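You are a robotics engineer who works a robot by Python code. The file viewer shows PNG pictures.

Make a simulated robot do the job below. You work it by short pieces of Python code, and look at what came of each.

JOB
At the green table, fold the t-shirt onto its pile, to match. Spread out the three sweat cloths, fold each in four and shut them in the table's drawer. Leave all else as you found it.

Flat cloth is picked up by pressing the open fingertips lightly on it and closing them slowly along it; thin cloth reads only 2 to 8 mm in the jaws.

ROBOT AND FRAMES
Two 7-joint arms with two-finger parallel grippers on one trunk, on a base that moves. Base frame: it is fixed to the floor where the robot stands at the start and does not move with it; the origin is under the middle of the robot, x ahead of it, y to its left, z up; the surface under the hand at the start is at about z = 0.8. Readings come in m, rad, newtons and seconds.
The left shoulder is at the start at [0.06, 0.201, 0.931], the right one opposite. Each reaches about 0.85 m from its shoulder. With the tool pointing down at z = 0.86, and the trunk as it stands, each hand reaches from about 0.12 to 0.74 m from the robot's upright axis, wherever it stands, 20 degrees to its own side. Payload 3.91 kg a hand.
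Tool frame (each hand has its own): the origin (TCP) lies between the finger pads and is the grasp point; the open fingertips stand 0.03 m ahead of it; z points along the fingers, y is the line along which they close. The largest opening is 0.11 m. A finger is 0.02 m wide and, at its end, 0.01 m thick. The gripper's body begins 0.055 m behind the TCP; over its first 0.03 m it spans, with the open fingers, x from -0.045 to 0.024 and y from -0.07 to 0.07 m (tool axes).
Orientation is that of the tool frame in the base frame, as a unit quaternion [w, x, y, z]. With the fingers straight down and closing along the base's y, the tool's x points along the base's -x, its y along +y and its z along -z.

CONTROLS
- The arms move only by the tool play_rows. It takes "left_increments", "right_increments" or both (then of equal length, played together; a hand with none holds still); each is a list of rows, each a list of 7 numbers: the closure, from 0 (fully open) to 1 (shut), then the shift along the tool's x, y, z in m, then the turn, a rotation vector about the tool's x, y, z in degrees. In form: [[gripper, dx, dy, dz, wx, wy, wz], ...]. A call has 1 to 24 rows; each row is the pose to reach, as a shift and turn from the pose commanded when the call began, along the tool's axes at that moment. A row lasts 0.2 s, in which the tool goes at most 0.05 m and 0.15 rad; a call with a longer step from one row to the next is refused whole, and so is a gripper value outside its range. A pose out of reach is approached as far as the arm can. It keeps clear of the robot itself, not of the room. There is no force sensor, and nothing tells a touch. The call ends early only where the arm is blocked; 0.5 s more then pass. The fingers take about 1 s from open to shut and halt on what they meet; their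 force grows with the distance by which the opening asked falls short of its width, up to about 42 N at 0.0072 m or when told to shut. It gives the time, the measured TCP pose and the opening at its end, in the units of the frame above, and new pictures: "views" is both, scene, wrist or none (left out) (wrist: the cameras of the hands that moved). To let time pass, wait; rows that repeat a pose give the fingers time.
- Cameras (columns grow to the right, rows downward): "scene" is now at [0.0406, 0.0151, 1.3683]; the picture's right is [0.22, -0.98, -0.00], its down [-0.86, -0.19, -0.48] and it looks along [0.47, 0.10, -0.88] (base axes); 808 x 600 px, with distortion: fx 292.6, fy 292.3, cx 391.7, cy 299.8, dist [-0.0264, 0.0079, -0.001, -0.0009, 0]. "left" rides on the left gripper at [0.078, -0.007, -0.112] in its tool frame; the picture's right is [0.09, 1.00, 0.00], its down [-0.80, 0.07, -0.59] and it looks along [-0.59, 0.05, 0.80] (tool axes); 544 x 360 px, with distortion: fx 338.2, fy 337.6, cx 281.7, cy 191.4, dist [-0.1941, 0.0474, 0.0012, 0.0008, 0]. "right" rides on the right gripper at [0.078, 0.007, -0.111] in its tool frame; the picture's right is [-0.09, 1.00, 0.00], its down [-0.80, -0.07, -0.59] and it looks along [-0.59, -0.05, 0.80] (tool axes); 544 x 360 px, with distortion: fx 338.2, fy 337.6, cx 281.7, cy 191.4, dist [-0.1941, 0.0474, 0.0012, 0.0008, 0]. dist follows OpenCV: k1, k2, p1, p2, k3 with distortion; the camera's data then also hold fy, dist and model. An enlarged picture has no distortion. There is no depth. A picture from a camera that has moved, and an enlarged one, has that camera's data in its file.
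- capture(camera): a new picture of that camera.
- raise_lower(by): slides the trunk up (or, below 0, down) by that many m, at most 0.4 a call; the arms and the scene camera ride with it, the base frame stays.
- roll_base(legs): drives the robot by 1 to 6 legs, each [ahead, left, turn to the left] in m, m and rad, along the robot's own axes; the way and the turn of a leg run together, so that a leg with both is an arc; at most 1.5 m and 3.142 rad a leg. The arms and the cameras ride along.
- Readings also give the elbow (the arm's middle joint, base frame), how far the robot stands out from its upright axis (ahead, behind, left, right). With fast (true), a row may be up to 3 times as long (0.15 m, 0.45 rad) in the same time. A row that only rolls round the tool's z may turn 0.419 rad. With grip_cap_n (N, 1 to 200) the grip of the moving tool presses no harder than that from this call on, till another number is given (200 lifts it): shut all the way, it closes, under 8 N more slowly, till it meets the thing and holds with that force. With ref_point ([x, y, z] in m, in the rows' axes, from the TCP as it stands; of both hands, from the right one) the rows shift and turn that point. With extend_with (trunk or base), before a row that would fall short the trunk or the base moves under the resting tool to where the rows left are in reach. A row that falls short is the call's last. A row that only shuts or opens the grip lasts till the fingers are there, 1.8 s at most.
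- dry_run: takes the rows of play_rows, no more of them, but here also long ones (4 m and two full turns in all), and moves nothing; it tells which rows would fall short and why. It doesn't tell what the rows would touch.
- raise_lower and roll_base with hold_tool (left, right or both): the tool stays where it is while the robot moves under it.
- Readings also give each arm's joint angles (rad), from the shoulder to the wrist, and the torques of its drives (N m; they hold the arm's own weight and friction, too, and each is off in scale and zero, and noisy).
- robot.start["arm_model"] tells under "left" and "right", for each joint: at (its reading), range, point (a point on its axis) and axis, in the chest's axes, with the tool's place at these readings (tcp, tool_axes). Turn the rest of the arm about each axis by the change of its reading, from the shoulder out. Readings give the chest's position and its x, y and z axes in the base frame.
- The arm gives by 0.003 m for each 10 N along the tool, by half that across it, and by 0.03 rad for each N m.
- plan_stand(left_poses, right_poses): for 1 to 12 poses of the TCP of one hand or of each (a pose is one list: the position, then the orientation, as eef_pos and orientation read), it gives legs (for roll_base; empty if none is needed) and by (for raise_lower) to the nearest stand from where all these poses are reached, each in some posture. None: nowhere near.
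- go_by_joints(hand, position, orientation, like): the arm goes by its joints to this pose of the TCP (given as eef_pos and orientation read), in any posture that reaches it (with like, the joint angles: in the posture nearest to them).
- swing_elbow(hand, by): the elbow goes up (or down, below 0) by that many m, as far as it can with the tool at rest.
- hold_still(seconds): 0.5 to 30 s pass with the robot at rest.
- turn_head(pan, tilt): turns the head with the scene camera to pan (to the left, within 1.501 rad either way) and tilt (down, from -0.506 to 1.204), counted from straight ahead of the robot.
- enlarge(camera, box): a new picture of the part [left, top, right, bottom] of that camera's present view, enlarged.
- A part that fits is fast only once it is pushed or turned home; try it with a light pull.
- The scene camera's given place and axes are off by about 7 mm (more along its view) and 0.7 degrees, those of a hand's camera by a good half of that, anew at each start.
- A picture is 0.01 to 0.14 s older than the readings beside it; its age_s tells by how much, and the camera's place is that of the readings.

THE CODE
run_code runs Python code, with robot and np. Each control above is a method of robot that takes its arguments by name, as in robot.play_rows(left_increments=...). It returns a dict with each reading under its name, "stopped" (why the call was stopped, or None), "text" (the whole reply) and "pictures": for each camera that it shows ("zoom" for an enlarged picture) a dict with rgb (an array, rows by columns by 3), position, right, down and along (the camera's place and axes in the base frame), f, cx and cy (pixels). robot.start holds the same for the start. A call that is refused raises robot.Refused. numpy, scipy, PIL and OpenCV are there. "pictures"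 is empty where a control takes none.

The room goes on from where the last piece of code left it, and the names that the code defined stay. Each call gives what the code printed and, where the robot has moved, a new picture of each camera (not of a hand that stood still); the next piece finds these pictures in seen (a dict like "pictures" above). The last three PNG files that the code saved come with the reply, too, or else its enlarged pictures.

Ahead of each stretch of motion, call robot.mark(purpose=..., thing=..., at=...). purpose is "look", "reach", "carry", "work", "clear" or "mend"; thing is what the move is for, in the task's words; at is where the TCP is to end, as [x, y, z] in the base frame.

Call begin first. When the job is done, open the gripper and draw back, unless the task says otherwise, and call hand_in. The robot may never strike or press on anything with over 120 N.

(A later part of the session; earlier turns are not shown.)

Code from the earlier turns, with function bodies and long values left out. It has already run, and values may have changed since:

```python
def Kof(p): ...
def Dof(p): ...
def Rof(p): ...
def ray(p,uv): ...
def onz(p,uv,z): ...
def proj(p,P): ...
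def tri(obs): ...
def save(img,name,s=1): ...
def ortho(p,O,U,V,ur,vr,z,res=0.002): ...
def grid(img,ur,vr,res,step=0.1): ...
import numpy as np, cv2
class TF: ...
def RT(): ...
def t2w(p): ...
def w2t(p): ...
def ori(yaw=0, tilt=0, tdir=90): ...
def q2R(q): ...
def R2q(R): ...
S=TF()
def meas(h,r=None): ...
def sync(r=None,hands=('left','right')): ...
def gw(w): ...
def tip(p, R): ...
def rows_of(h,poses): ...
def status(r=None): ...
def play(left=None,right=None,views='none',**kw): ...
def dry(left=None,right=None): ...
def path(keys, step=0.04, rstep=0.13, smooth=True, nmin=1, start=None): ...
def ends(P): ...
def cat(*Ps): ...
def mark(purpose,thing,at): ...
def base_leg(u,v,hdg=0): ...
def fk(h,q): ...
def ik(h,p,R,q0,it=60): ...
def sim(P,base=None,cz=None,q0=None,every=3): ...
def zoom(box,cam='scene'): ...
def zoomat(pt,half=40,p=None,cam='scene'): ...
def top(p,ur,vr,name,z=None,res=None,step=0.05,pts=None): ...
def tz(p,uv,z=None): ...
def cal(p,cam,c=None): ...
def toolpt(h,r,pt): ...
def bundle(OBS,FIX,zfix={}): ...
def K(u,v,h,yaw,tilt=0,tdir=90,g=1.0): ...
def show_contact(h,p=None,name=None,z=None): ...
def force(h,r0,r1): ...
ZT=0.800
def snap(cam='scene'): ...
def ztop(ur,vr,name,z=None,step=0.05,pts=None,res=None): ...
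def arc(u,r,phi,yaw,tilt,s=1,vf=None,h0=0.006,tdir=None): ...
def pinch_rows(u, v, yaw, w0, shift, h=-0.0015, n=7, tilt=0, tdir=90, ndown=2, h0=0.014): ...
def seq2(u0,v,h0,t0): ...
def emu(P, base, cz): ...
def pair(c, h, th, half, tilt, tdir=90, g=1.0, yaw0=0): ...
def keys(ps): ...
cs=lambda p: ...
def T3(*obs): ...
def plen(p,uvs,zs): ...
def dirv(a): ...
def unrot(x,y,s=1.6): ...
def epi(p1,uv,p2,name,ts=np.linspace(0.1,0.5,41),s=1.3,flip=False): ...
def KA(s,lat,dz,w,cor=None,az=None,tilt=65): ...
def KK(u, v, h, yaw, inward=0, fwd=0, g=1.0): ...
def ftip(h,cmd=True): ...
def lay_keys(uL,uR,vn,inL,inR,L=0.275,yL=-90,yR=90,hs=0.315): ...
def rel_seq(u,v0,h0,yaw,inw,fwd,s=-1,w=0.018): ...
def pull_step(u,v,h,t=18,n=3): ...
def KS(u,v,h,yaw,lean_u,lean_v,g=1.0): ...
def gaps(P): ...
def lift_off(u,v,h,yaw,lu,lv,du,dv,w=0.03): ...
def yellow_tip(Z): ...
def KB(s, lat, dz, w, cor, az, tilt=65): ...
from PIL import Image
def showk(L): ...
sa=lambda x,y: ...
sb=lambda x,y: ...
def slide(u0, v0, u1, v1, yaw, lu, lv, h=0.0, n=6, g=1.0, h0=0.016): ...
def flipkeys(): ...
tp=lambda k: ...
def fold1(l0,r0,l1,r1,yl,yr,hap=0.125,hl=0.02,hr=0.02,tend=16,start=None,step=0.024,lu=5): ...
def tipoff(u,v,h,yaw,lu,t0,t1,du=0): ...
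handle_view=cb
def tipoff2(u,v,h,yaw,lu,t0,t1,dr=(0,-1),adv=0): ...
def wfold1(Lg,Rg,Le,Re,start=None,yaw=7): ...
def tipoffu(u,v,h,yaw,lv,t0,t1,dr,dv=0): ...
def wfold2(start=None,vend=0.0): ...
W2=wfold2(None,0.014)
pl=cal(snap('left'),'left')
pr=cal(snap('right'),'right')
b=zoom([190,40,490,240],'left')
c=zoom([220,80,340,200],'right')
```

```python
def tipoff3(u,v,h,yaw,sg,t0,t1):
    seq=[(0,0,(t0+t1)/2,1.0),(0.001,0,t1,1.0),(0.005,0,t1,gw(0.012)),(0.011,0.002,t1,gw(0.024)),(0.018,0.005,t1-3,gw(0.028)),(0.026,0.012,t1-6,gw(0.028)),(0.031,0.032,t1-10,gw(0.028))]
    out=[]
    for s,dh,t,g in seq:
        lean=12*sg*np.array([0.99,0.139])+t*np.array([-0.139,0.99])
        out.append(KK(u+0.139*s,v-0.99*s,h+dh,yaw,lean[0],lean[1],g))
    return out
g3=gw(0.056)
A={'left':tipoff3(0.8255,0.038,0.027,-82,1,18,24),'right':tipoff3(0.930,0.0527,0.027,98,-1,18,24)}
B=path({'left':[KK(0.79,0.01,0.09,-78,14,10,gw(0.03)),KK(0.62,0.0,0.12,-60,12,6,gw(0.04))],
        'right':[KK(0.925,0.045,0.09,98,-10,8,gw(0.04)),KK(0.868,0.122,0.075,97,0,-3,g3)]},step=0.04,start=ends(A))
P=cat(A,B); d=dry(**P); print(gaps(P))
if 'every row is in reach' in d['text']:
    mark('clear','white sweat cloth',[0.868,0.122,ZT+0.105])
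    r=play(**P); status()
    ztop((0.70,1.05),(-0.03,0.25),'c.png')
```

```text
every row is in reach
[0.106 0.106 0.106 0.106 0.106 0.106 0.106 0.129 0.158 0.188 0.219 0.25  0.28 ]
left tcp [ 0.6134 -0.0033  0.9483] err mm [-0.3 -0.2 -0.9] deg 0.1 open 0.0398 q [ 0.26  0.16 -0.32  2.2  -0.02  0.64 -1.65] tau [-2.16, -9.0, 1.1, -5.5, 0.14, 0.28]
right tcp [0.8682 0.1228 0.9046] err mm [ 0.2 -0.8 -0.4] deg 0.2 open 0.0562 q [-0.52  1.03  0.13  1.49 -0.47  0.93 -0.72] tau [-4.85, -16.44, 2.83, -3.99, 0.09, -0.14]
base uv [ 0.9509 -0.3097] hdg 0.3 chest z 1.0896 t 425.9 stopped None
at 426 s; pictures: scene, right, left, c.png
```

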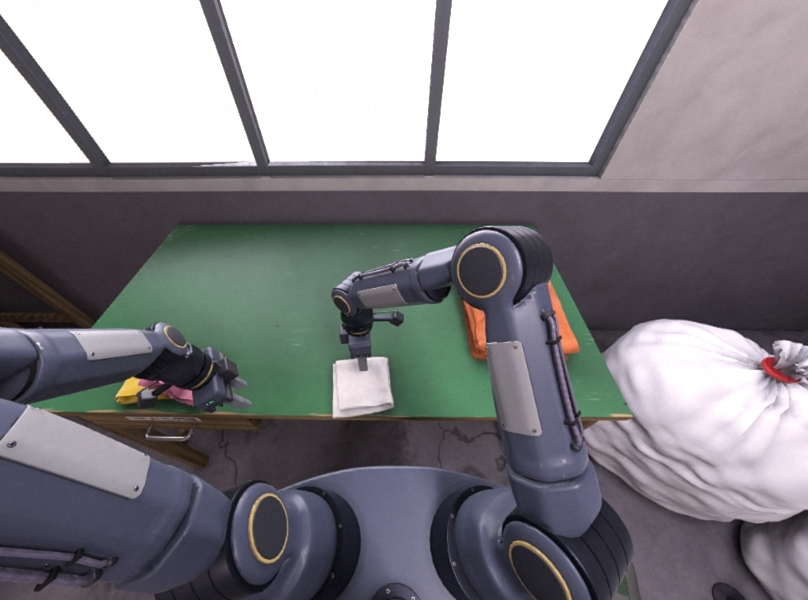

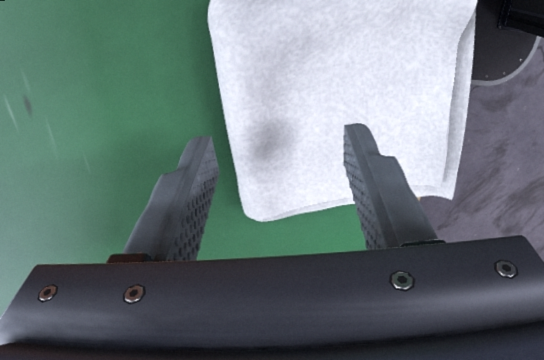

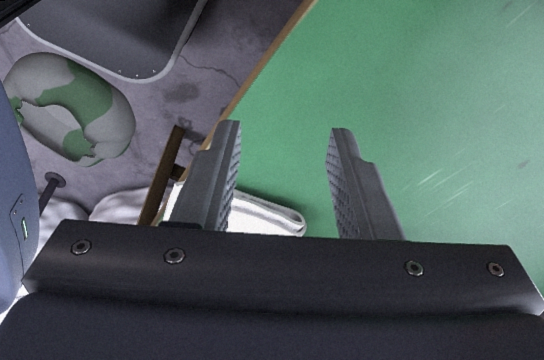

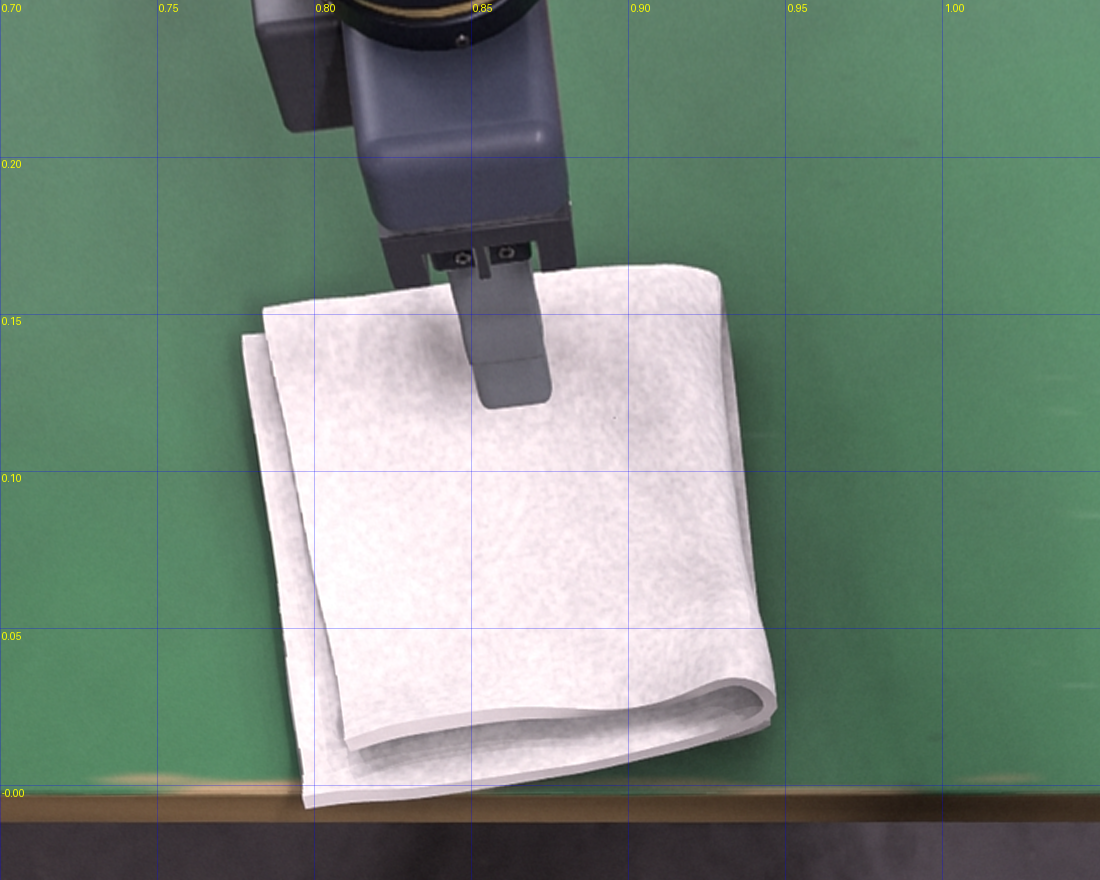

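```python
pr=cal(snap('right'),'right')
E=[tz(pr,uv,ZT+0.012) for uv in [(208,20),(222,105),(243,210)]]; print(np.round(E,4))
ev=np.interp(0.864,[e[0] for e in E[::-1]],[e[1] for e in E[::-1]]); print(ev)
u0,v0=0.864+0.0025,ev+0.003-0.028
A=path({'right':[K(u0,v0,0.032,96,10,-84,g3)]},step=0.025)
B={'right':pinch_rows(u0,v0,96,0.056,(0.0018,-0.017),h=0.007,n=8,tilt=10,tdir=-84,h0=0.032)}
C=path({'right':[KK(u0+0.004,v0-0.03,0.05,96,0,-6)]},step=0.016,start=ends(B))
P=cat(A,B,C); d=dry(**P)
if 'every row is in reach' in d['text'] and abs(ev-0.152)<0.008:
    mark('reach','white sweat cloth',[u0,v0-0.012,ZT+0.037])
    r=play(**P,grip_cap_n=22); status()
    a=zoom([320,335,410,425],'scene'); Image.fromarray(a['rgb']).save('a.png')
```

```text
[[0.9155 0.1579 0.812 ]
 [0.8654 0.1526 0.812 ]
 [0.7832 0.1426 0.812 ]]
0.15246055170267922
every row is in reach
left tcp [ 0.6133 -0.0038  0.9487] err mm [-0.5 -0.7 -0.5] deg 0.1 open 0.0398 q [ 0.26  0.15 -0.32  2.2  -0.02  0.64 -1.65] tau [-2.35, -8.26, 1.24, -6.1, 0.23, 0.18]
right tcp [0.8706 0.1006 0.8795] err mm [ 0.1 -0.  -0.3] deg 0.4 open 0.0131 q [-0.52  1.06  0.13  1.54 -0.45  0.89 -0.7 ] tau [-4.31, -16.32, 3.16, -3.6, 0.03, 0.09]
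base uv [ 0.9509 -0.3097] hdg 0.3 chest z 1.0895 t 430.0 stopped None
at 430 s; pictures: scene, right, a.png
```

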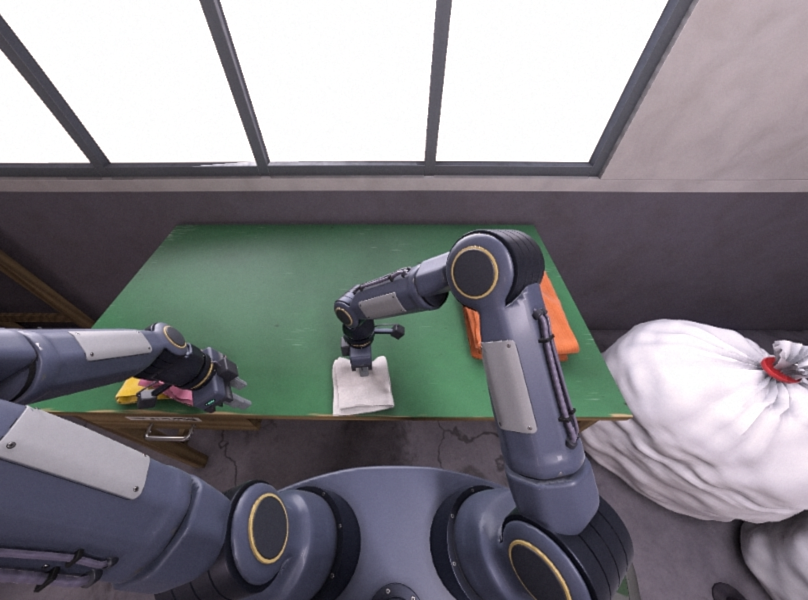

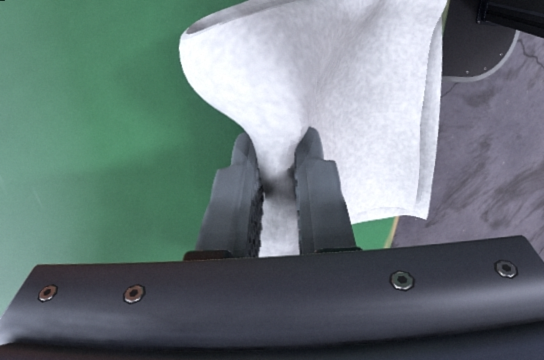

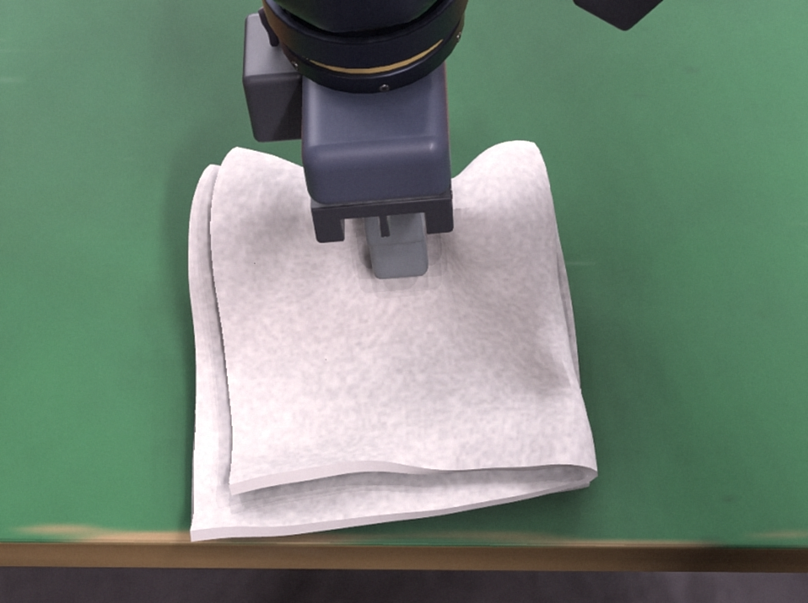

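```python
a=zoom([60,390,280,460],'scene'); Image.fromarray(a['rgb']).save('a.png'); cw=cal(a,'scene')
a2=zoom([130,405,210,450],'scene'); Image.fromarray(a2['rgb']).save('b.png'); cw2=cal(a2,'scene')
print(S.last['text'])
```

```text
clock: 430.0
left_eef_pos: [0.3657, -0.1985, 0.9487]
left_orientation: [0.088, 0.605, 0.788, -0.076]
left_opening: 0.0398
left_joint angles: [0.265, 0.154, -0.321, 2.197, -0.021, 0.637, -1.649]
left_joint torques: [-2.35, -8.26, 1.24, -6.1, 0.23, 0.18, -0.18]
left_elbow: [0.167, -0.157, 1.399]
right_eef_pos: [0.4029, -0.4737, 0.8795]
right_orientation: [-0.032, -0.652, 0.757, 0.04]
right_opening: 0.0131
right_joint angles: [-0.517, 1.063, 0.134, 1.539, -0.452, 0.892, -0.7]
right_joint torques: [-4.31, -16.32, 3.16, -3.6, 0.03, 0.09, 0.0]
right_elbow: [0.26, -0.643, 1.294]
right joints allow a turn about the tool's z of: [4.712, -2.618]
trunk travel left (down, up): [-0.534, 0.056]
robot x, y, heading: [-0.0145, -0.4496, -0.246]
stands out: [0.49, 0.29, 0.45, 0.3]
chest position: [-0.0167, -0.449, 1.0895]
chest axes: [[0.9708, -0.2398, -0.0016], [0.2398, 0.9708, -0.0012], [0.0019, 0.0008, 1.0]]
head pan, tilt: [-0.002, 0.85]
at 430 s; pictures: a.png, b.png
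```

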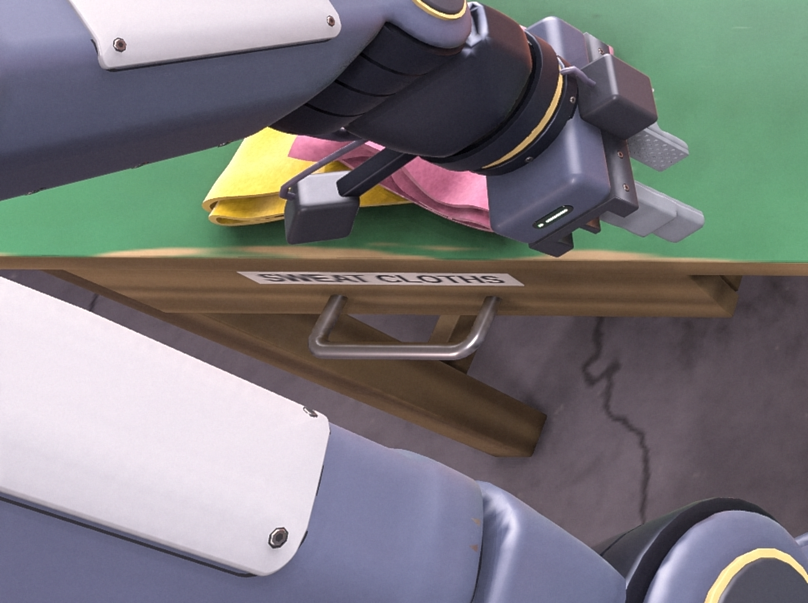

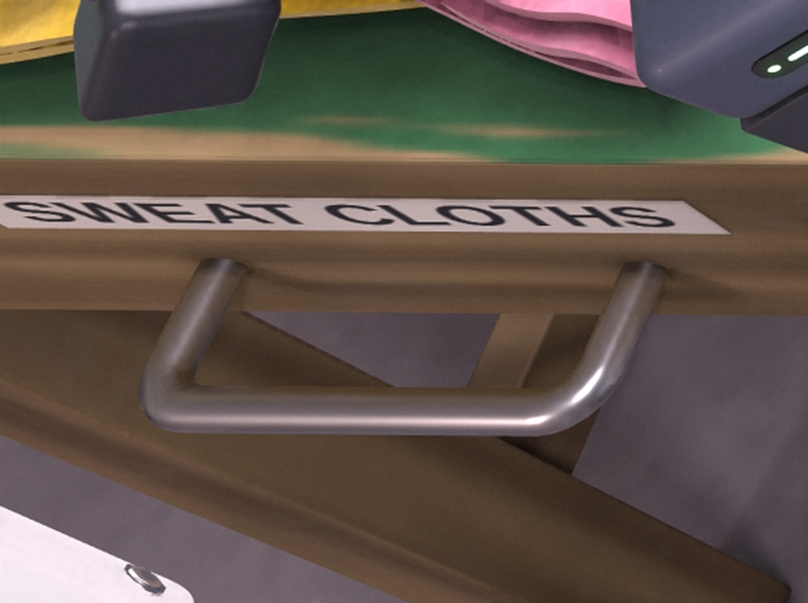

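```python
hv=handle_view
print('postL',T3((hv,(298,488)),(cw2,(222,268))))
print('postR',T3((hv,(519,489)),(cw2,(646,272))))
print('cornerL',T3((hv,(297,558)),(cw2,(168,404))))
print('cornerR',T3((hv,(511,559)),(cw2,(572,402))))
print('label BR',T3((hv,(593,468)),(cw2,(730,234))))
print('label TR',T3((hv,(592,449)),(cw2,(684,201))))
def onv(p,uv,v):
    a_=tz(p,uv,0.8); b_=tz(p,uv,0.6); s=(v-a_[1])/(b_[1]-a_[1]); return np.round(a_+(b_-a_)*s,4)
for nm,uv in [('front BL',(165,312)),('front BR',(728,317)),('front TL',(65,271)),('front TR',(690,275))]: print(nm,onv(cw,uv,0.003))
print('bar',[onv(hv,(404,y),-0.04) for y in (551,562,573)],[onv(cw2,(370,y),-0.04) for y in (386,410,434)])
```

```text
postL (array([0.27  , 0.0026, 0.7033]), array([1.5, 3.1]))
postR (array([0.3891, 0.003 , 0.7009]), array([1., 2.]))
cornerL (array([ 0.2751, -0.0332,  0.7032]), array([1.6, 3.2]))
cornerR (array([ 0.3874, -0.0333,  0.7051]), array([0.5, 1.1]))
label BR (array([0.4304, 0.0023, 0.7352]), array([0.6, 1.2]))
label TR (array([0.4309, 0.0026, 0.761 ]), array([1.1, 2.1]))
front BL [0.102 0.003 0.661]
front BR [0.5565 0.003  0.6607]
front TL [0.1004 0.003  0.7558]
front TR [0.5632 0.003  0.7583]
bar [array([ 0.3369, -0.04  ,  0.74  ]), array([ 0.3345, -0.04  ,  0.7221]), array([ 0.332 , -0.04  ,  0.7036])] [array([ 0.3586, -0.04  ,  0.7438]), array([ 0.3454, -0.04  ,  0.7218]), array([ 0.3316, -0.04  ,  0.6988])]
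at 430 s; pictures: none, as the robot has not moved
```

```python
P=path({'right':[KK(0.875,0.06,0.12,95,0,-3),KK(0.885,0.03,0.19,92,0,0)]},step=0.028)
mark('carry','white sweat cloth',[0.885,0.03,ZT+0.22])
r=play(**P)
mark('look','floor in front of the drawer',[0.885,0.03,ZT+0.22])
r=robot.turn_head(pan=1.5,tilt=0.95); S.last=r; status()
```

```text
left tcp [ 0.6133 -0.0034  0.9488] err mm [-0.5 -0.3 -0.4] deg 0.2 open 0.0398 q [ 0.26  0.16 -0.32  2.2  -0.02  0.64 -1.65] tau [-2.28, -8.59, 1.2, -5.87, 0.22, 0.19]
right tcp [0.8854 0.0298 1.0195] err mm [ 0.4 -0.2 -0.5] deg 0.2 open 0.0131 q [-0.68  0.65  0.18  1.78 -0.4   1.03 -0.51] tau [-3.39, -11.15, 2.45, -4.79, 0.0, -0.14]
base uv [ 0.9509 -0.3097] hdg 0.3 chest z 1.0896 t 433.8 stopped None
at 434 s; pictures: scene, right
```

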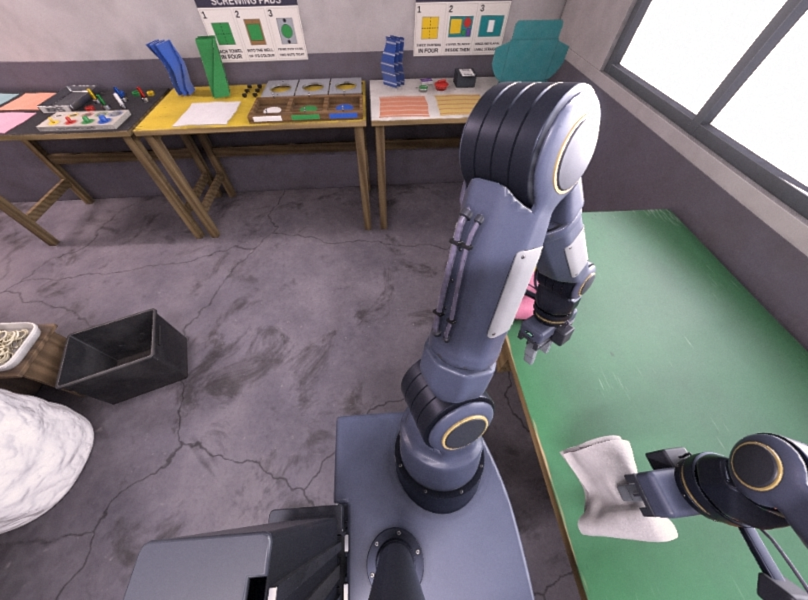

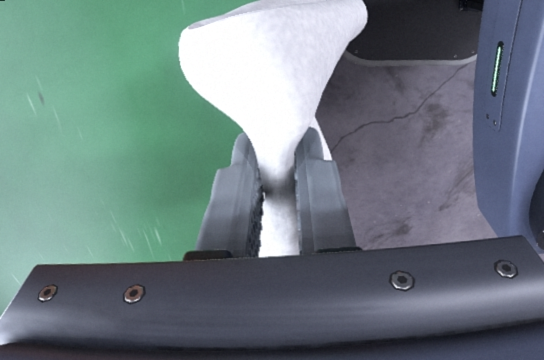

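```python
ps=cal(snap('scene'),'scene')
for nm,uv,z in [('bin bottom a',(187,376),0.0),('bin bottom b',(110,403),0.0),('bin top a',(155,310),0.27),('bin top b',(153,358),0.27),('sack',(94,435),0.15),('sack',(94,435),0.25),('sack2',(60,490),0.2),('left table leg',(386,229),0.0),('leg2',(215,237),0)]:
    print(nm,np.round(tz(ps,uv,z),2))
```

```text
bin bottom a [ 0.23 -1.43  0.  ]
bin bottom b [ 0.36 -1.79  0.  ]
bin top a [-0.03 -1.53  0.27]
bin top b [ 0.25 -1.43  0.27]
sack [ 0.55 -1.65  0.15]
sack [ 0.57 -1.56  0.25]
sack2 [ 0.76 -1.63  0.2 ]
left table leg [-0.88 -0.29  0.  ]
leg2 [-0.88 -1.6   0.  ]
at 434 s; pictures: none, as the robot has not moved
```

```python
mark('carry','white sweat cloth',[0.335,-0.28,ZT+0.22])
r=robot.turn_head(pan=0.0,tilt=0.92); S.last=r
r=robot.roll_base(legs=[base_leg(0.42,-0.62,0)]); S.last=r; sync(r); print(r['stopped']); status()
```

```text
None
left tcp [ 0.0927 -0.3127  0.9488] err mm [0. 0. 0.] deg 0.0 open 0.0398 q [ 0.26  0.16 -0.32  2.2  -0.02  0.64 -1.65] tau [-2.06, -9.08, 1.03, -5.74, 0.28, 0.21]
right tcp [ 0.3653 -0.2836  1.0195] err mm [0. 0. 0.] deg 0.0 open 0.0131 q [-0.68  0.65  0.18  1.78 -0.4   1.03 -0.51] tau [-3.48, -11.11, 2.12, -4.77, -0.03, -0.03]
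base uv [ 0.4247 -0.625 ] hdg -0.1 chest z 1.0896 t 439.6 stopped None
at 440 s; pictures: scene, right, left
```

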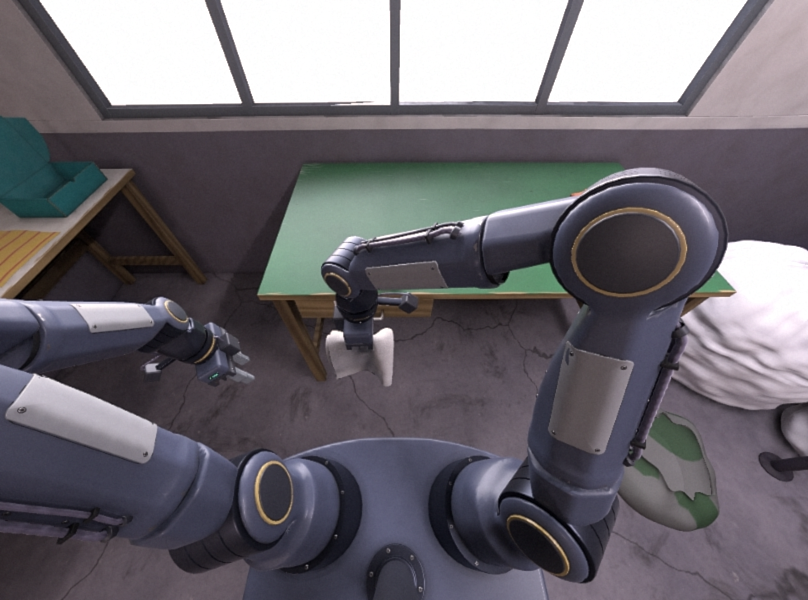

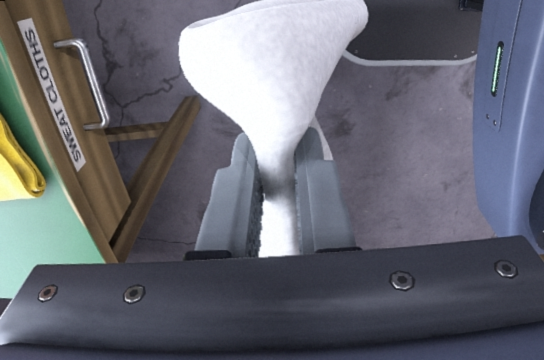

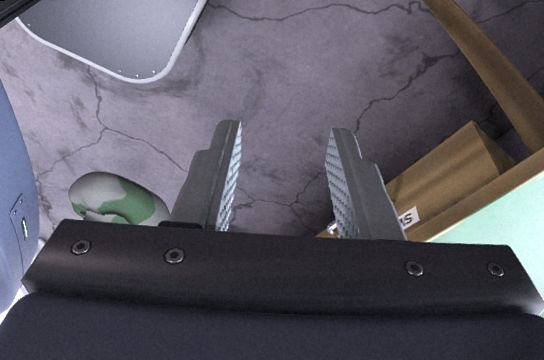

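```python
def HK(v,back=0.0,lean=45,g=1.0,u=0.331,z=0.704,depth=0.017):
    s=depth-back; a=np.radians(lean)
    return K(u,v+s*np.sin(a),z-s*np.cos(a)-ZT,-90,lean,90,g)
gh=gw(0.034)
P=path({'left':[KK(0.20,-0.22,0.06,-72,8,20,gw(0.038)),HK(-0.034,0.10,43,gh,u=0.318),HK(-0.034,0.05,45,gh)],
        'right':[KK(0.50,-0.26,0.19,92,0,0),KK(0.60,-0.225,0.19,90,0,0),KK(0.62,-0.22,0.19,90,0,0)]},step=0.04)
d=dry(**P); print(gaps(P))
G={'left':[HK(-0.034,0.025,45,gh),HK(-0.034,0.0,45,gh)]}
PU=path({'left':[HK(-0.10,0,43),HK(-0.22,0,27),HK(-0.33,0,12)]},step=0.025,start={'left':HK(-0.034)})
sim(cat({'left':P['left']},G,PU),every=5)
d2=dry(**cat({'left':P['left']},G,PU))
```

```text
every row is in reach
[0.291 0.305 0.318 0.329 0.336 0.342 0.349 0.358 0.373 0.396 0.423]
left 0 [ 0.117 -0.294  0.936] [ 0.21  0.22 -0.28  2.24 -0.02  0.49 -1.61] elbow [ 0.1  -0.5   1.39] 
left 5 [ 0.243 -0.19   0.857] [-0.26  0.75 -0.36  2.23  0.04 -0.29 -1.45] elbow [ 0.2  -0.34  1.34] 
left 10 [ 0.331 -0.079  0.749] [-0.48  1.39 -0.43  1.78  0.3  -0.63 -1.49] elbow [ 0.35 -0.27  1.2 ] 
left 15 [ 0.331 -0.116  0.714] [-0.46  1.46 -0.4   1.82  0.3  -0.69 -1.47] elbow [ 0.35 -0.27  1.18] 
left 20 [ 0.331 -0.236  0.716] [-0.51  1.37 -0.33  2.1   0.31 -0.6  -1.45] elbow [ 0.35 -0.28  1.21] 
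left 24 [ 0.331 -0.333  0.717] [-0.52  1.36 -0.25  2.26  0.33 -0.52 -1.42] elbow [ 0.35 -0.28  1.21] 
every row is in reach
at 441 s; pictures: scene
```

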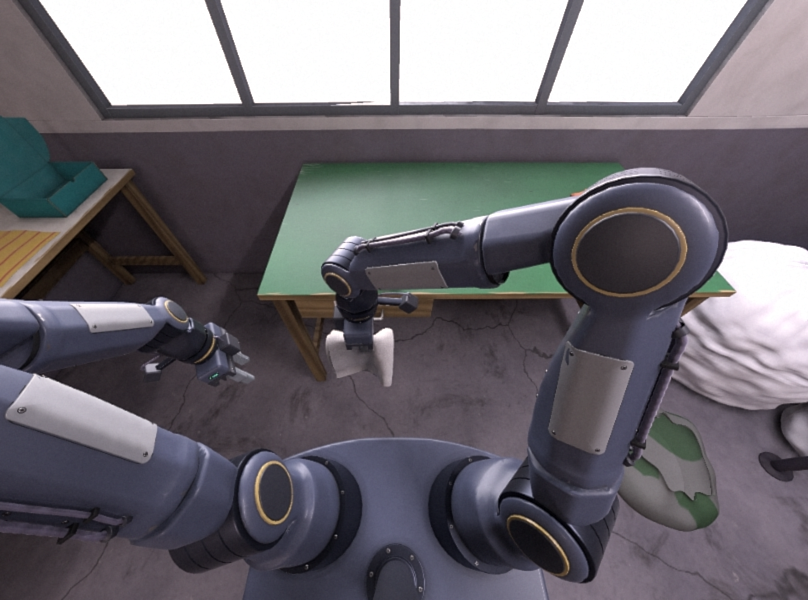

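```python
mark('reach','drawer handle',[0.331,-0.043,0.713])
r=play(**P); status()
pl=cal(snap('left'),'left')
def proj(p,X):
    # pixel of a table-frame point, by search with tz
    from scipy.optimize import least_squares
    return least_squares(lambda uv:(tz(p,uv,X[2])-X)[:2],[p['cx'],p['cy']]).x
img=pl['rgb'].copy()
for X in [(0.275,-0.034,0.704),(0.30,-0.034,0.704),(0.331,-0.034,0.704),(0.387,-0.034,0.704),(0.27,0.003,0.703)]:
    uv=proj(pl,np.array(X)); print(X,uv); cv2.circle(img,tuple(int(round(x)) for x in uv),2,(255,0,0),-1)
Image.fromarray(img).resize((1088,720),Image.BICUBIC).save('b.png')
```

```text
left tcp [ 0.3308 -0.0773  0.7484] err mm [-0.2  1.3 -0.1] deg 0.3 open 0.0338 q [-0.45  1.37 -0.42  1.78  0.31 -0.65 -1.53] tau [-5.49, -17.31, -1.0, -4.04, 0.07, -0.59]
right tcp [ 0.6204 -0.2197  1.0195] err mm [ 0.4  0.3 -0.5] deg 0.3 open 0.0131 q [-0.14  0.33  0.03  1.92 -0.43  0.99 -1.16] tau [-2.96, -8.48, 2.52, -4.87, 0.07, -0.14]
base uv [ 0.4248 -0.625 ] hdg -0.1 chest z 1.0896 t 444.5 stopped None
(0.275, -0.034, 0.704) [291.7761   9.3285]
(0.3, -0.034, 0.704) [286.9396  60.3575]
(0.331, -0.034, 0.704) [281.7288 116.4149]
(0.387, -0.034, 0.704) [274.3607 197.5016]
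(0.27, 0.003, 0.703) [338.151   -0.7879]
at 445 s; pictures: scene, right, left, b.png
```

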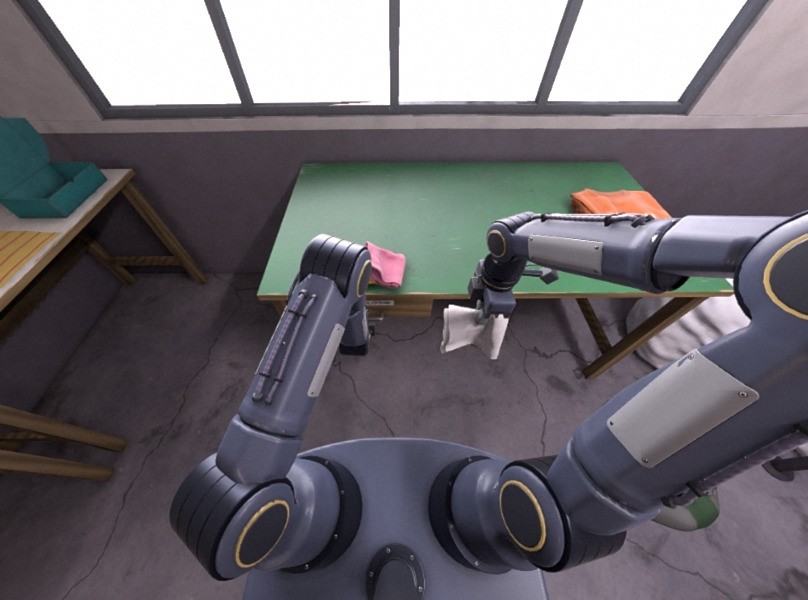

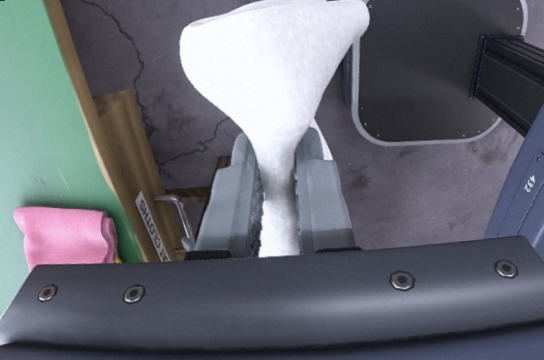

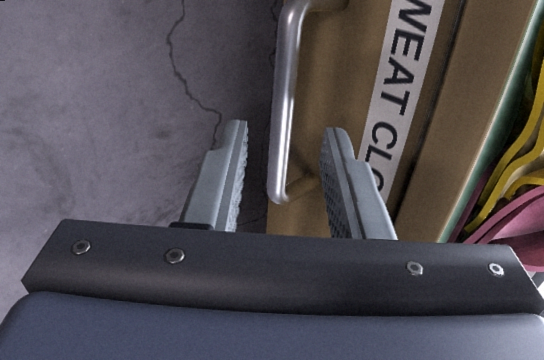

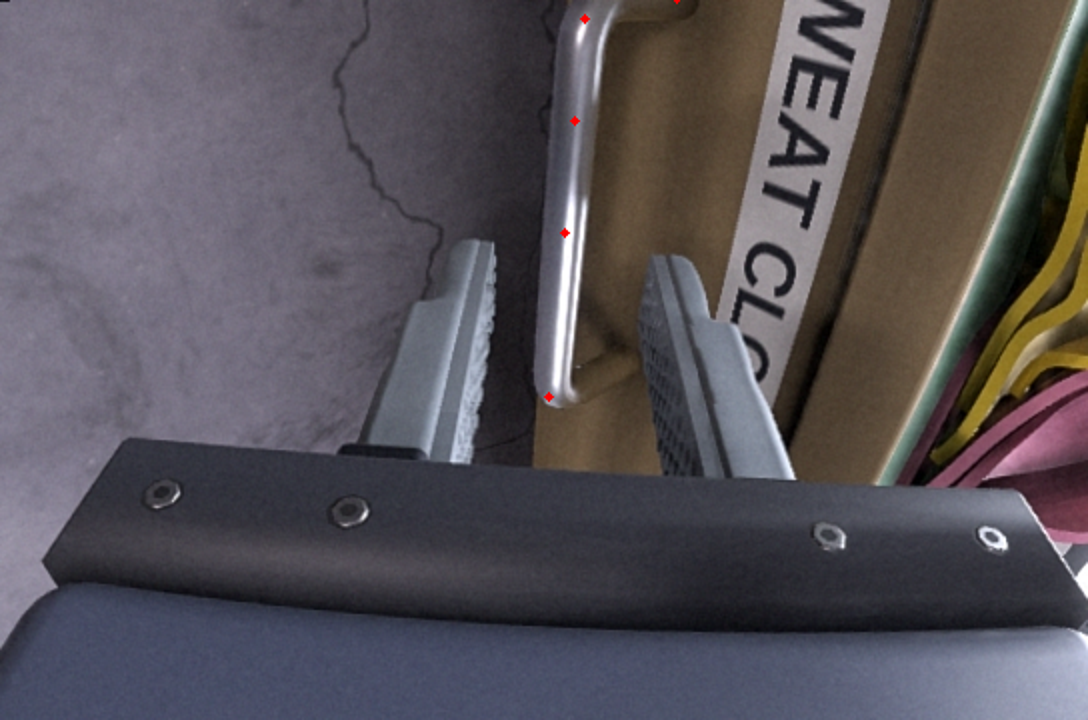

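```python
G={'left':[HK(-0.034,0.028,45,gh),HK(-0.034,0.010,45,gh),HK(-0.034,0.0,45,gw(0.028)),HK(-0.034,0.0,45,1.0)]}
r=play(**G,grip_cap_n=25); status(); r0=S.last
if 0.006<r['left_opening']<0.016:
    mark('work','drawer: open',[0.331,-0.23,0.716])
    PU=path({'left':[HK(-0.10,0,43),HK(-0.224,0,27)]},step=0.02)
    r=play(**PU); status()
```

```text
left tcp [ 0.3306 -0.0421  0.7132] err mm [-0.4  1.1  0. ] deg 0.2 open 0.0118 q [-0.39  1.48 -0.42  1.59  0.3  -0.57 -1.53] tau [-5.21, -18.32, -1.71, -3.95, 0.13, -0.61]
right tcp [ 0.6203 -0.2199  1.0187] err mm [ 0.3  0.1 -1.3] deg 0.3 open 0.0131 q [-0.14  0.33  0.03  1.93 -0.43  0.99 -1.16] tau [-3.33, -9.2, 2.59, -4.43, 0.01, -0.14]
base uv [ 0.4248 -0.625 ] hdg -0.1 chest z 1.0896 t 446.8 stopped None
left tcp [ 0.3303 -0.2281  0.7167] err mm [-0.7  1.8  1.1] deg 0.6 open 0.0118 q [-0.48  1.36 -0.32  2.1   0.31 -0.65 -1.46] tau [-5.2, -13.28, 0.94, -0.14, -0.37, 0.5]
right tcp [ 0.62   -0.22    1.0187] err mm [-0.  -0.  -1.3] deg 0.3 open 0.0131 q [-0.14  0.33  0.03  1.92 -0.43  0.99 -1.16] tau [-3.21, -8.13, 2.26, -5.12, 0.0, -0.17]
base uv [ 0.4248 -0.625 ] hdg -0.1 chest z 1.0889 t 449.2 stopped None
at 449 s; pictures: scene, left
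```

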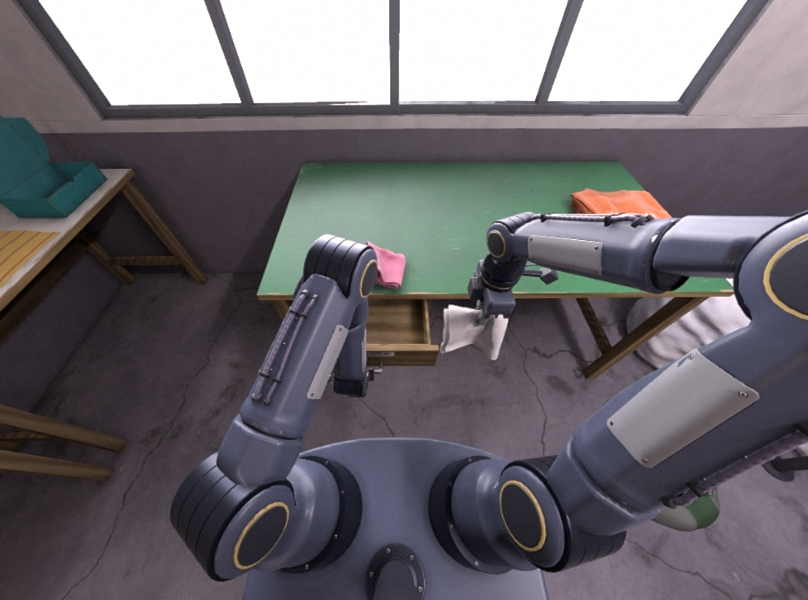

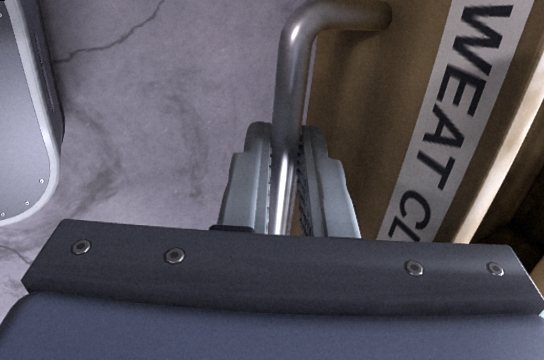

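```python
a=zoom([350,280,460,380],'scene'); Image.fromarray(a['rgb']).save('a.png'); cd=cal(a,'scene')
b=zoom([60,80,260,260],'right'); Image.fromarray(b['rgb']).resize((1088,int(b['rgb'].shape[0]*2)),Image.BICUBIC).save('b.png'); cr=cal(b,'right')
```

```text
at 449 s; pictures: a.png, b.png
```

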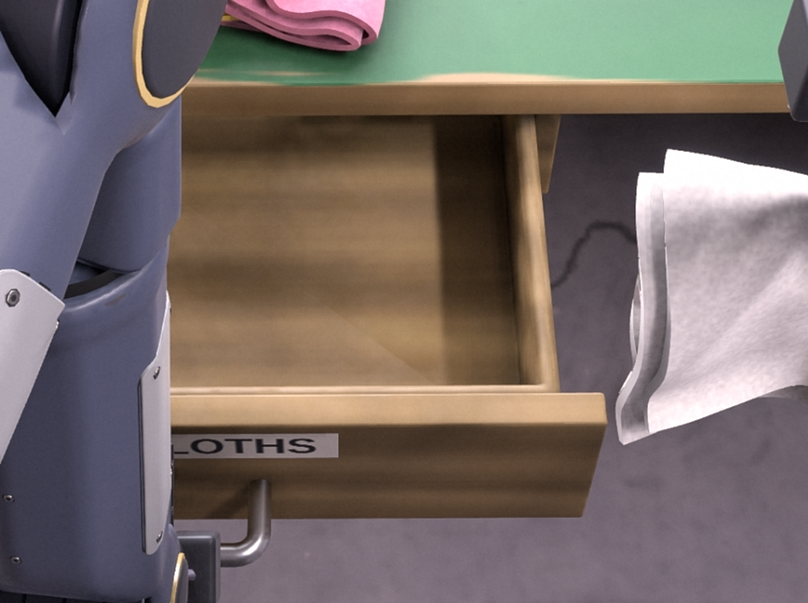

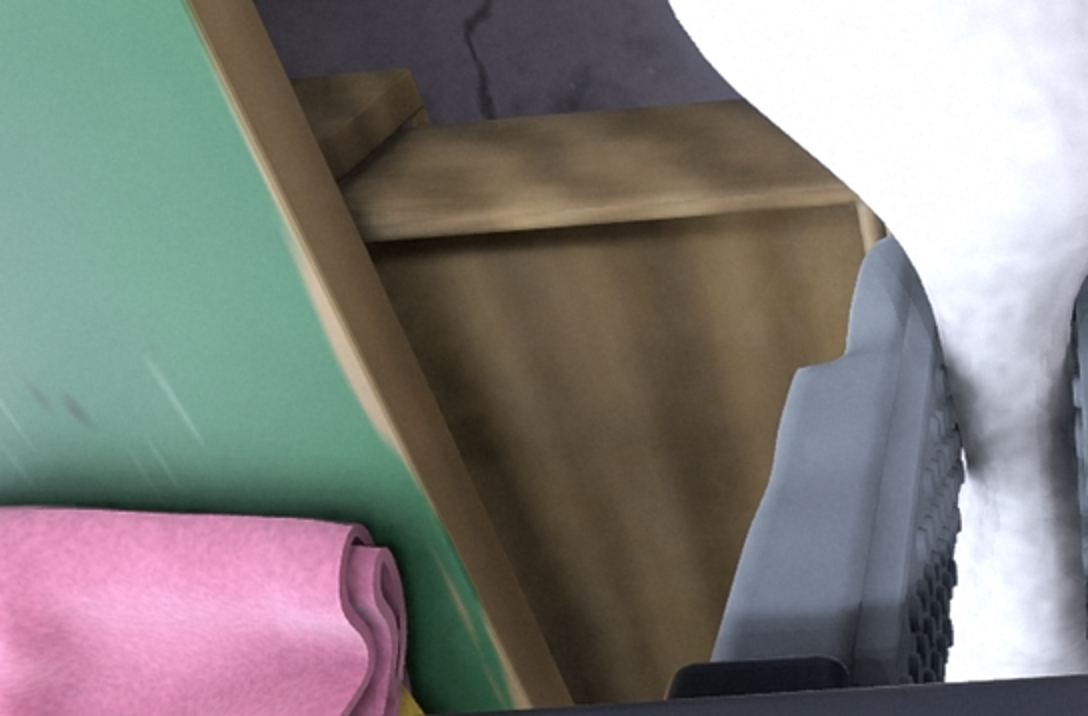

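```python
sb=lambda x,y:(x/2,y/2)
print('inner top corner',T3((cd,(544,385)),(cr,sb(857,204))))
print('guide bottom corner',T3((cd,(549,192)),(cr,sb(427,120))))
def onu(p,uv,u):
    a_=tz(p,uv,0.8); b_=tz(p,uv,0.6); s=(u-a_[0])/(b_[0]-a_[0]); return np.round(a_+(b_-a_)*s,4)
print('front top outer',onv(cd,(607,424),-0.187),'bottom',onv(cd,(583,516),-0.187),'top inner',tz(cd,(604,393),0.765))
print('table edge',onv(cd,(400,84),0.0),onv(cd,(400,115),0.0))
print('wall top',[np.round(tz(cd,uv,0.745),4) for uv in [(544,385),(558,385),(519,116),(535,116)]])
for u in (0.515,0.52,0.525): print('floor',u,onu(cd,(520,383),u),onu(cd,(502,116),u))
for u in (0.527,0.532): print('outer bottom',u,onu(cr,sb(600,112),u),'top',onu(cr,sb(600,210),u))
```

```text
inner top corner (array([ 0.5313, -0.1588,  0.7596]), array([593.6, 294.5]))
guide bottom corner (array([ 0.5516, -0.001 ,  0.7018]), array([367.3, 285.6]))
front top outer [ 0.5581 -0.187   0.7722] bottom [ 0.5584 -0.187   0.6674] top inner [ 0.5596 -0.1666  0.765 ]
table edge [0.4639 0.     0.7982] [0.4646 0.     0.7709]
wall top [array([ 0.5334, -0.1512,  0.745 ]), array([ 0.5404, -0.1513,  0.745 ]), array([0.5327, 0.0183, 0.745 ]), array([0.5417, 0.0183, 0.745 ])]
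floor 0.515 [ 0.515  -0.1783  0.7975] [ 0.515  -0.0313  0.811 ]
floor 0.52 [ 0.52   -0.1561  0.7563] [ 0.52   -0.0009  0.7706]
floor 0.525 [ 0.525  -0.1339  0.7152] [0.525  0.0296 0.7302]
outer bottom 0.527 [ 0.527  -0.0375  0.6413] top [ 0.527  -0.0659  0.7387]
outer bottom 0.532 [ 0.532  -0.0431  0.6556] top [ 0.532  -0.0707  0.7501]
at 449 s; pictures: none, as the robot has not moved
```

```python
import dis
users=[n for n,f in list(globals().items()) if hasattr(f,'__code__') and ('proj' in f.__code__.co_names or any(hasattr(c,'co_names') and 'proj' in c.co_names for c in f.__code__.co_consts))]
print(users)
dis.dis(zoomat); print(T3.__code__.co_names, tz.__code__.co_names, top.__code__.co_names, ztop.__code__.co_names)
print({k:(v if k!='rgb' else v.shape) for k,v in cd.items()}); print({k:(v if k!='rgb' else v.shape) for k,v in pl.items()})
```

```text
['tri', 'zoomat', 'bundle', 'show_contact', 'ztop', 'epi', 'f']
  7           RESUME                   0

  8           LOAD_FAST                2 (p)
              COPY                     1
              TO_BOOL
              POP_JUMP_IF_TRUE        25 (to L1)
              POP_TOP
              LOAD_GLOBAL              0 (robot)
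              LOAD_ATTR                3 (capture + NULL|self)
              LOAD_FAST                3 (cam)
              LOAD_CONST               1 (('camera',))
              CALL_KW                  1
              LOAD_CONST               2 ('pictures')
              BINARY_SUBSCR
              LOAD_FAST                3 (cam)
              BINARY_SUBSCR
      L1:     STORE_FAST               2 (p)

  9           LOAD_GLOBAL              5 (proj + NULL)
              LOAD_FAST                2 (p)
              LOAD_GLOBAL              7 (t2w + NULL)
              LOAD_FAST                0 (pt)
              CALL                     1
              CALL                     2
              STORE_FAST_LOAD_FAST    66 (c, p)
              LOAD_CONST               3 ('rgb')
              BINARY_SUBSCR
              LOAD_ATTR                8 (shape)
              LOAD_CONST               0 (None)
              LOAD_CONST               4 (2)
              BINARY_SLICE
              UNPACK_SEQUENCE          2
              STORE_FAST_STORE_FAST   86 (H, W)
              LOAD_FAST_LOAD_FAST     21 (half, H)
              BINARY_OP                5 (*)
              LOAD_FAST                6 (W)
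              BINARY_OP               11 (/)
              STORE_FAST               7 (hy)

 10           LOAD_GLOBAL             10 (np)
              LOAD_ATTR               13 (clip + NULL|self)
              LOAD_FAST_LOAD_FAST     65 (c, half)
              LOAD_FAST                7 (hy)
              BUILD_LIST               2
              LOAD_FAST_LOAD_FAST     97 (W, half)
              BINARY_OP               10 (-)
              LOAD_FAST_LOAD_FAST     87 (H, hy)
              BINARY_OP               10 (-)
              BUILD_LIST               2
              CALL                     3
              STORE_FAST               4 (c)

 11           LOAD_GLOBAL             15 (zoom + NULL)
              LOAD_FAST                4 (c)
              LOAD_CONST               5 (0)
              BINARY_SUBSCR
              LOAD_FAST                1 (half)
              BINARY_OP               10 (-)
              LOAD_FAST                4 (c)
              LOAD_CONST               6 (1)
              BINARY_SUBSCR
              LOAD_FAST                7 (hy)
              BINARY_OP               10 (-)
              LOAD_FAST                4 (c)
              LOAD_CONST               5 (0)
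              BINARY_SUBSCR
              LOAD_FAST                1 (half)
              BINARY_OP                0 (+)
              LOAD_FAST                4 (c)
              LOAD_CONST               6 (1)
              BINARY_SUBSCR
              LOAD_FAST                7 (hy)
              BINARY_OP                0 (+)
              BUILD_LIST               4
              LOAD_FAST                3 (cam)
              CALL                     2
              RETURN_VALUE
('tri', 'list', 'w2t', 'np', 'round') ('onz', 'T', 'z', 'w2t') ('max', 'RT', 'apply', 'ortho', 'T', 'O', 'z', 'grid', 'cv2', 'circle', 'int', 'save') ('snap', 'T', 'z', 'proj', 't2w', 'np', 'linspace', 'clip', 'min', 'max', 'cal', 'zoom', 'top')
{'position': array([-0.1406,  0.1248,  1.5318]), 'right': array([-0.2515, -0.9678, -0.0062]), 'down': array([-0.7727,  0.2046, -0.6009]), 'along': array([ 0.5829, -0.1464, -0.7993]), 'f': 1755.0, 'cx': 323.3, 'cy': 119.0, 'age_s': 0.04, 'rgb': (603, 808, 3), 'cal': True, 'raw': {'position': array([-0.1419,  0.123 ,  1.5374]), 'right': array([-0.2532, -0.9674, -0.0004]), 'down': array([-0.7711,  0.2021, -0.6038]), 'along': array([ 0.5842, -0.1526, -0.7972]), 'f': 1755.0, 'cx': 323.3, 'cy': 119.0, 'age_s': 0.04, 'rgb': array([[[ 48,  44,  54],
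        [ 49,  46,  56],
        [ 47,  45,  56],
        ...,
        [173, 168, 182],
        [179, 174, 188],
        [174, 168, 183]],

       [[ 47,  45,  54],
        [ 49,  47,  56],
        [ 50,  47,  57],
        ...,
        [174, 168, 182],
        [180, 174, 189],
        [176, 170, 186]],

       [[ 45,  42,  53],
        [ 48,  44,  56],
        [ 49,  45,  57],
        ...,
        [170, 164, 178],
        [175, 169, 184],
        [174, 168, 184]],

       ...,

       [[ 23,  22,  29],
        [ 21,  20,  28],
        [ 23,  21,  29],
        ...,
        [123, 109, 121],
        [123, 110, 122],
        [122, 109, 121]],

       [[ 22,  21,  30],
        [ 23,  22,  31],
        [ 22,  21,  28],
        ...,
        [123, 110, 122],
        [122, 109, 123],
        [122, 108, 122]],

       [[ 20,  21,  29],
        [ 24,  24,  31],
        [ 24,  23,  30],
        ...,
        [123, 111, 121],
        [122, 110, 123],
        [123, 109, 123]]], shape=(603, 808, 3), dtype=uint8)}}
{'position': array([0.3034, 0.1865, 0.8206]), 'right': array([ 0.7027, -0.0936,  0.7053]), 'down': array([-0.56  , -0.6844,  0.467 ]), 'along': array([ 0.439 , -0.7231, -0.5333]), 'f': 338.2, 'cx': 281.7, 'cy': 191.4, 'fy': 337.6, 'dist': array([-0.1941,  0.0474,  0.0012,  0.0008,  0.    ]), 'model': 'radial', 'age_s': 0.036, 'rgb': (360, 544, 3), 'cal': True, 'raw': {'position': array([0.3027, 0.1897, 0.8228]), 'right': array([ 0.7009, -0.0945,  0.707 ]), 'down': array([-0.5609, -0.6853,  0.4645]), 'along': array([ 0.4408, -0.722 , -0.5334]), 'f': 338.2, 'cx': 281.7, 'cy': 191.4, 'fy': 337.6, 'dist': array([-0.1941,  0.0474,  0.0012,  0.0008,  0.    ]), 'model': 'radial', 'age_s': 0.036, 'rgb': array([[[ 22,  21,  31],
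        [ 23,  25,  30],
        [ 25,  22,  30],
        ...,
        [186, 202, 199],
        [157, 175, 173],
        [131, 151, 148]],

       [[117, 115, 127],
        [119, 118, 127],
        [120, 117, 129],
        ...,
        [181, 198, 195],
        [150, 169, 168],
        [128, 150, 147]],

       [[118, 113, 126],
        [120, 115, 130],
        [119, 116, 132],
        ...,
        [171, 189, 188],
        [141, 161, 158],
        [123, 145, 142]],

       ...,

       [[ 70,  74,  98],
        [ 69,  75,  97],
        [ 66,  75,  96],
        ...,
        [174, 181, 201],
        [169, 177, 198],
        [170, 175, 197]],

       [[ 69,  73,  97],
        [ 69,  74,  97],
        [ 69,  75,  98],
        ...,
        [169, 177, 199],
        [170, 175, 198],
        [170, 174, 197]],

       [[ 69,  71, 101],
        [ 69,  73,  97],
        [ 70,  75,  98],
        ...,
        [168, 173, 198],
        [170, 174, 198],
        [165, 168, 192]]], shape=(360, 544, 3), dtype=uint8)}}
at 449 s; pictures: none, as the robot has not moved
```

```python
def proj(p,X):
    X=np.asarray(X,float); d=X-np.asarray(p['position'])
    z=d@np.asarray(p['along']); x=(d@np.asarray(p['right']))/z; y=(d@np.asarray(p['down']))/z
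    if 'dist' in p and p['dist'] is not None:
        k1,k2,p1,p2,k3=p['dist']; r2=x*x+y*y; s=1+k1*r2+k2*r2**2+k3*r2**3
        x,y=x*s+2*p1*x*y+p2*(r2+2*x*x), y*s+p1*(r2+2*y*y)+2*p2*x*y
    return np.stack([p['f']*x+p['cx'],p.get('fy',p['f'])*y+p['cy']],-1)
print(proj(pl,t2w([0.331,-0.034,0.704])))
print('inner top corner',T3((cd,(544,385)),(cr,sb(857,204))))
print('guide bottom corner',T3((cd,(549,192)),(cr,sb(427,120))))
for u in (0.529,0.531,0.533): print('floor',u,onu(cd,(520,383),u),onu(cd,(502,116),u))
for u in (0.537,0.54): print('outer bottom',u,onu(cr,sb(600,112),u))
```

```text
[281.7288 116.4148]
inner top corner (array([ 0.5313, -0.1588,  0.7596]), array([0.5, 0.4]))
guide bottom corner (array([ 0.5516, -0.001 ,  0.7018]), array([4.1, 3.4]))
floor 0.529 [ 0.529  -0.1162  0.6823] [0.529  0.0539 0.6979]
floor 0.531 [ 0.531  -0.1073  0.6658] [0.531  0.0661 0.6817]
floor 0.533 [ 0.533  -0.0984  0.6493] [0.533  0.0783 0.6655]
outer bottom 0.537 [ 0.537  -0.0488  0.6699]
outer bottom 0.54 [ 0.54   -0.0522  0.6784]
at 449 s; pictures: none, as the robot has not moved
```

```python
r=play(left=[HK(-0.224-0.011*i,0,27-0.8*i) for i in range(1,5)],grip_cap_n=18); status()
p,R=meas('left'); err=(p-S.cmd['left'][0])
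if err[1]<0.004 and r['left_opening']<0.0135:
    r=play(left=[HK(-0.268-0.011*i,0,23.8-0.8*i) for i in range(1,5)]); status()
a=zoom([340,280,480,420],'scene'); Image.fromarray(a['rgb']).save('a.png'); cd=cal(a,'scene')
```

```text
left tcp [ 0.3302 -0.2712  0.7171] err mm [-0.8  2.1  1.2] deg 0.7 open 0.0119 q [-0.48  1.38 -0.28  2.19  0.33 -0.7  -1.46] tau [-4.36, -11.49, 1.17, 1.16, -0.32, 0.89]
right tcp [ 0.6201 -0.2201  1.0188] err mm [ 0.1 -0.1 -1.2] deg 0.3 open 0.0131 q [-0.14  0.33  0.03  1.92 -0.43  0.99 -1.16] tau [-3.02, -8.63, 2.85, -4.91, 0.0, -0.13]
base uv [ 0.4248 -0.625 ] hdg -0.1 chest z 1.0894 t 450.4 stopped None
left tcp [ 0.3303 -0.3145  0.7175] err mm [-0.7  2.   1.3] deg 0.7 open 0.0119 q [-0.51  1.4  -0.24  2.28  0.35 -0.75 -1.42] tau [-3.93, -11.87, 1.38, 1.31, -0.42, 0.96]
right tcp [ 0.6201 -0.2201  1.0188] err mm [ 0.1 -0.1 -1.2] deg 0.3 open 0.0131 q [-0.14  0.33  0.03  1.92 -0.43  0.99 -1.16] tau [-2.84, -8.55, 2.54, -5.24, 0.02, -0.19]
base uv [ 0.4248 -0.625 ] hdg -0.1 chest z 1.0894 t 451.6 stopped None
at 452 s; pictures: scene, left, a.png
```

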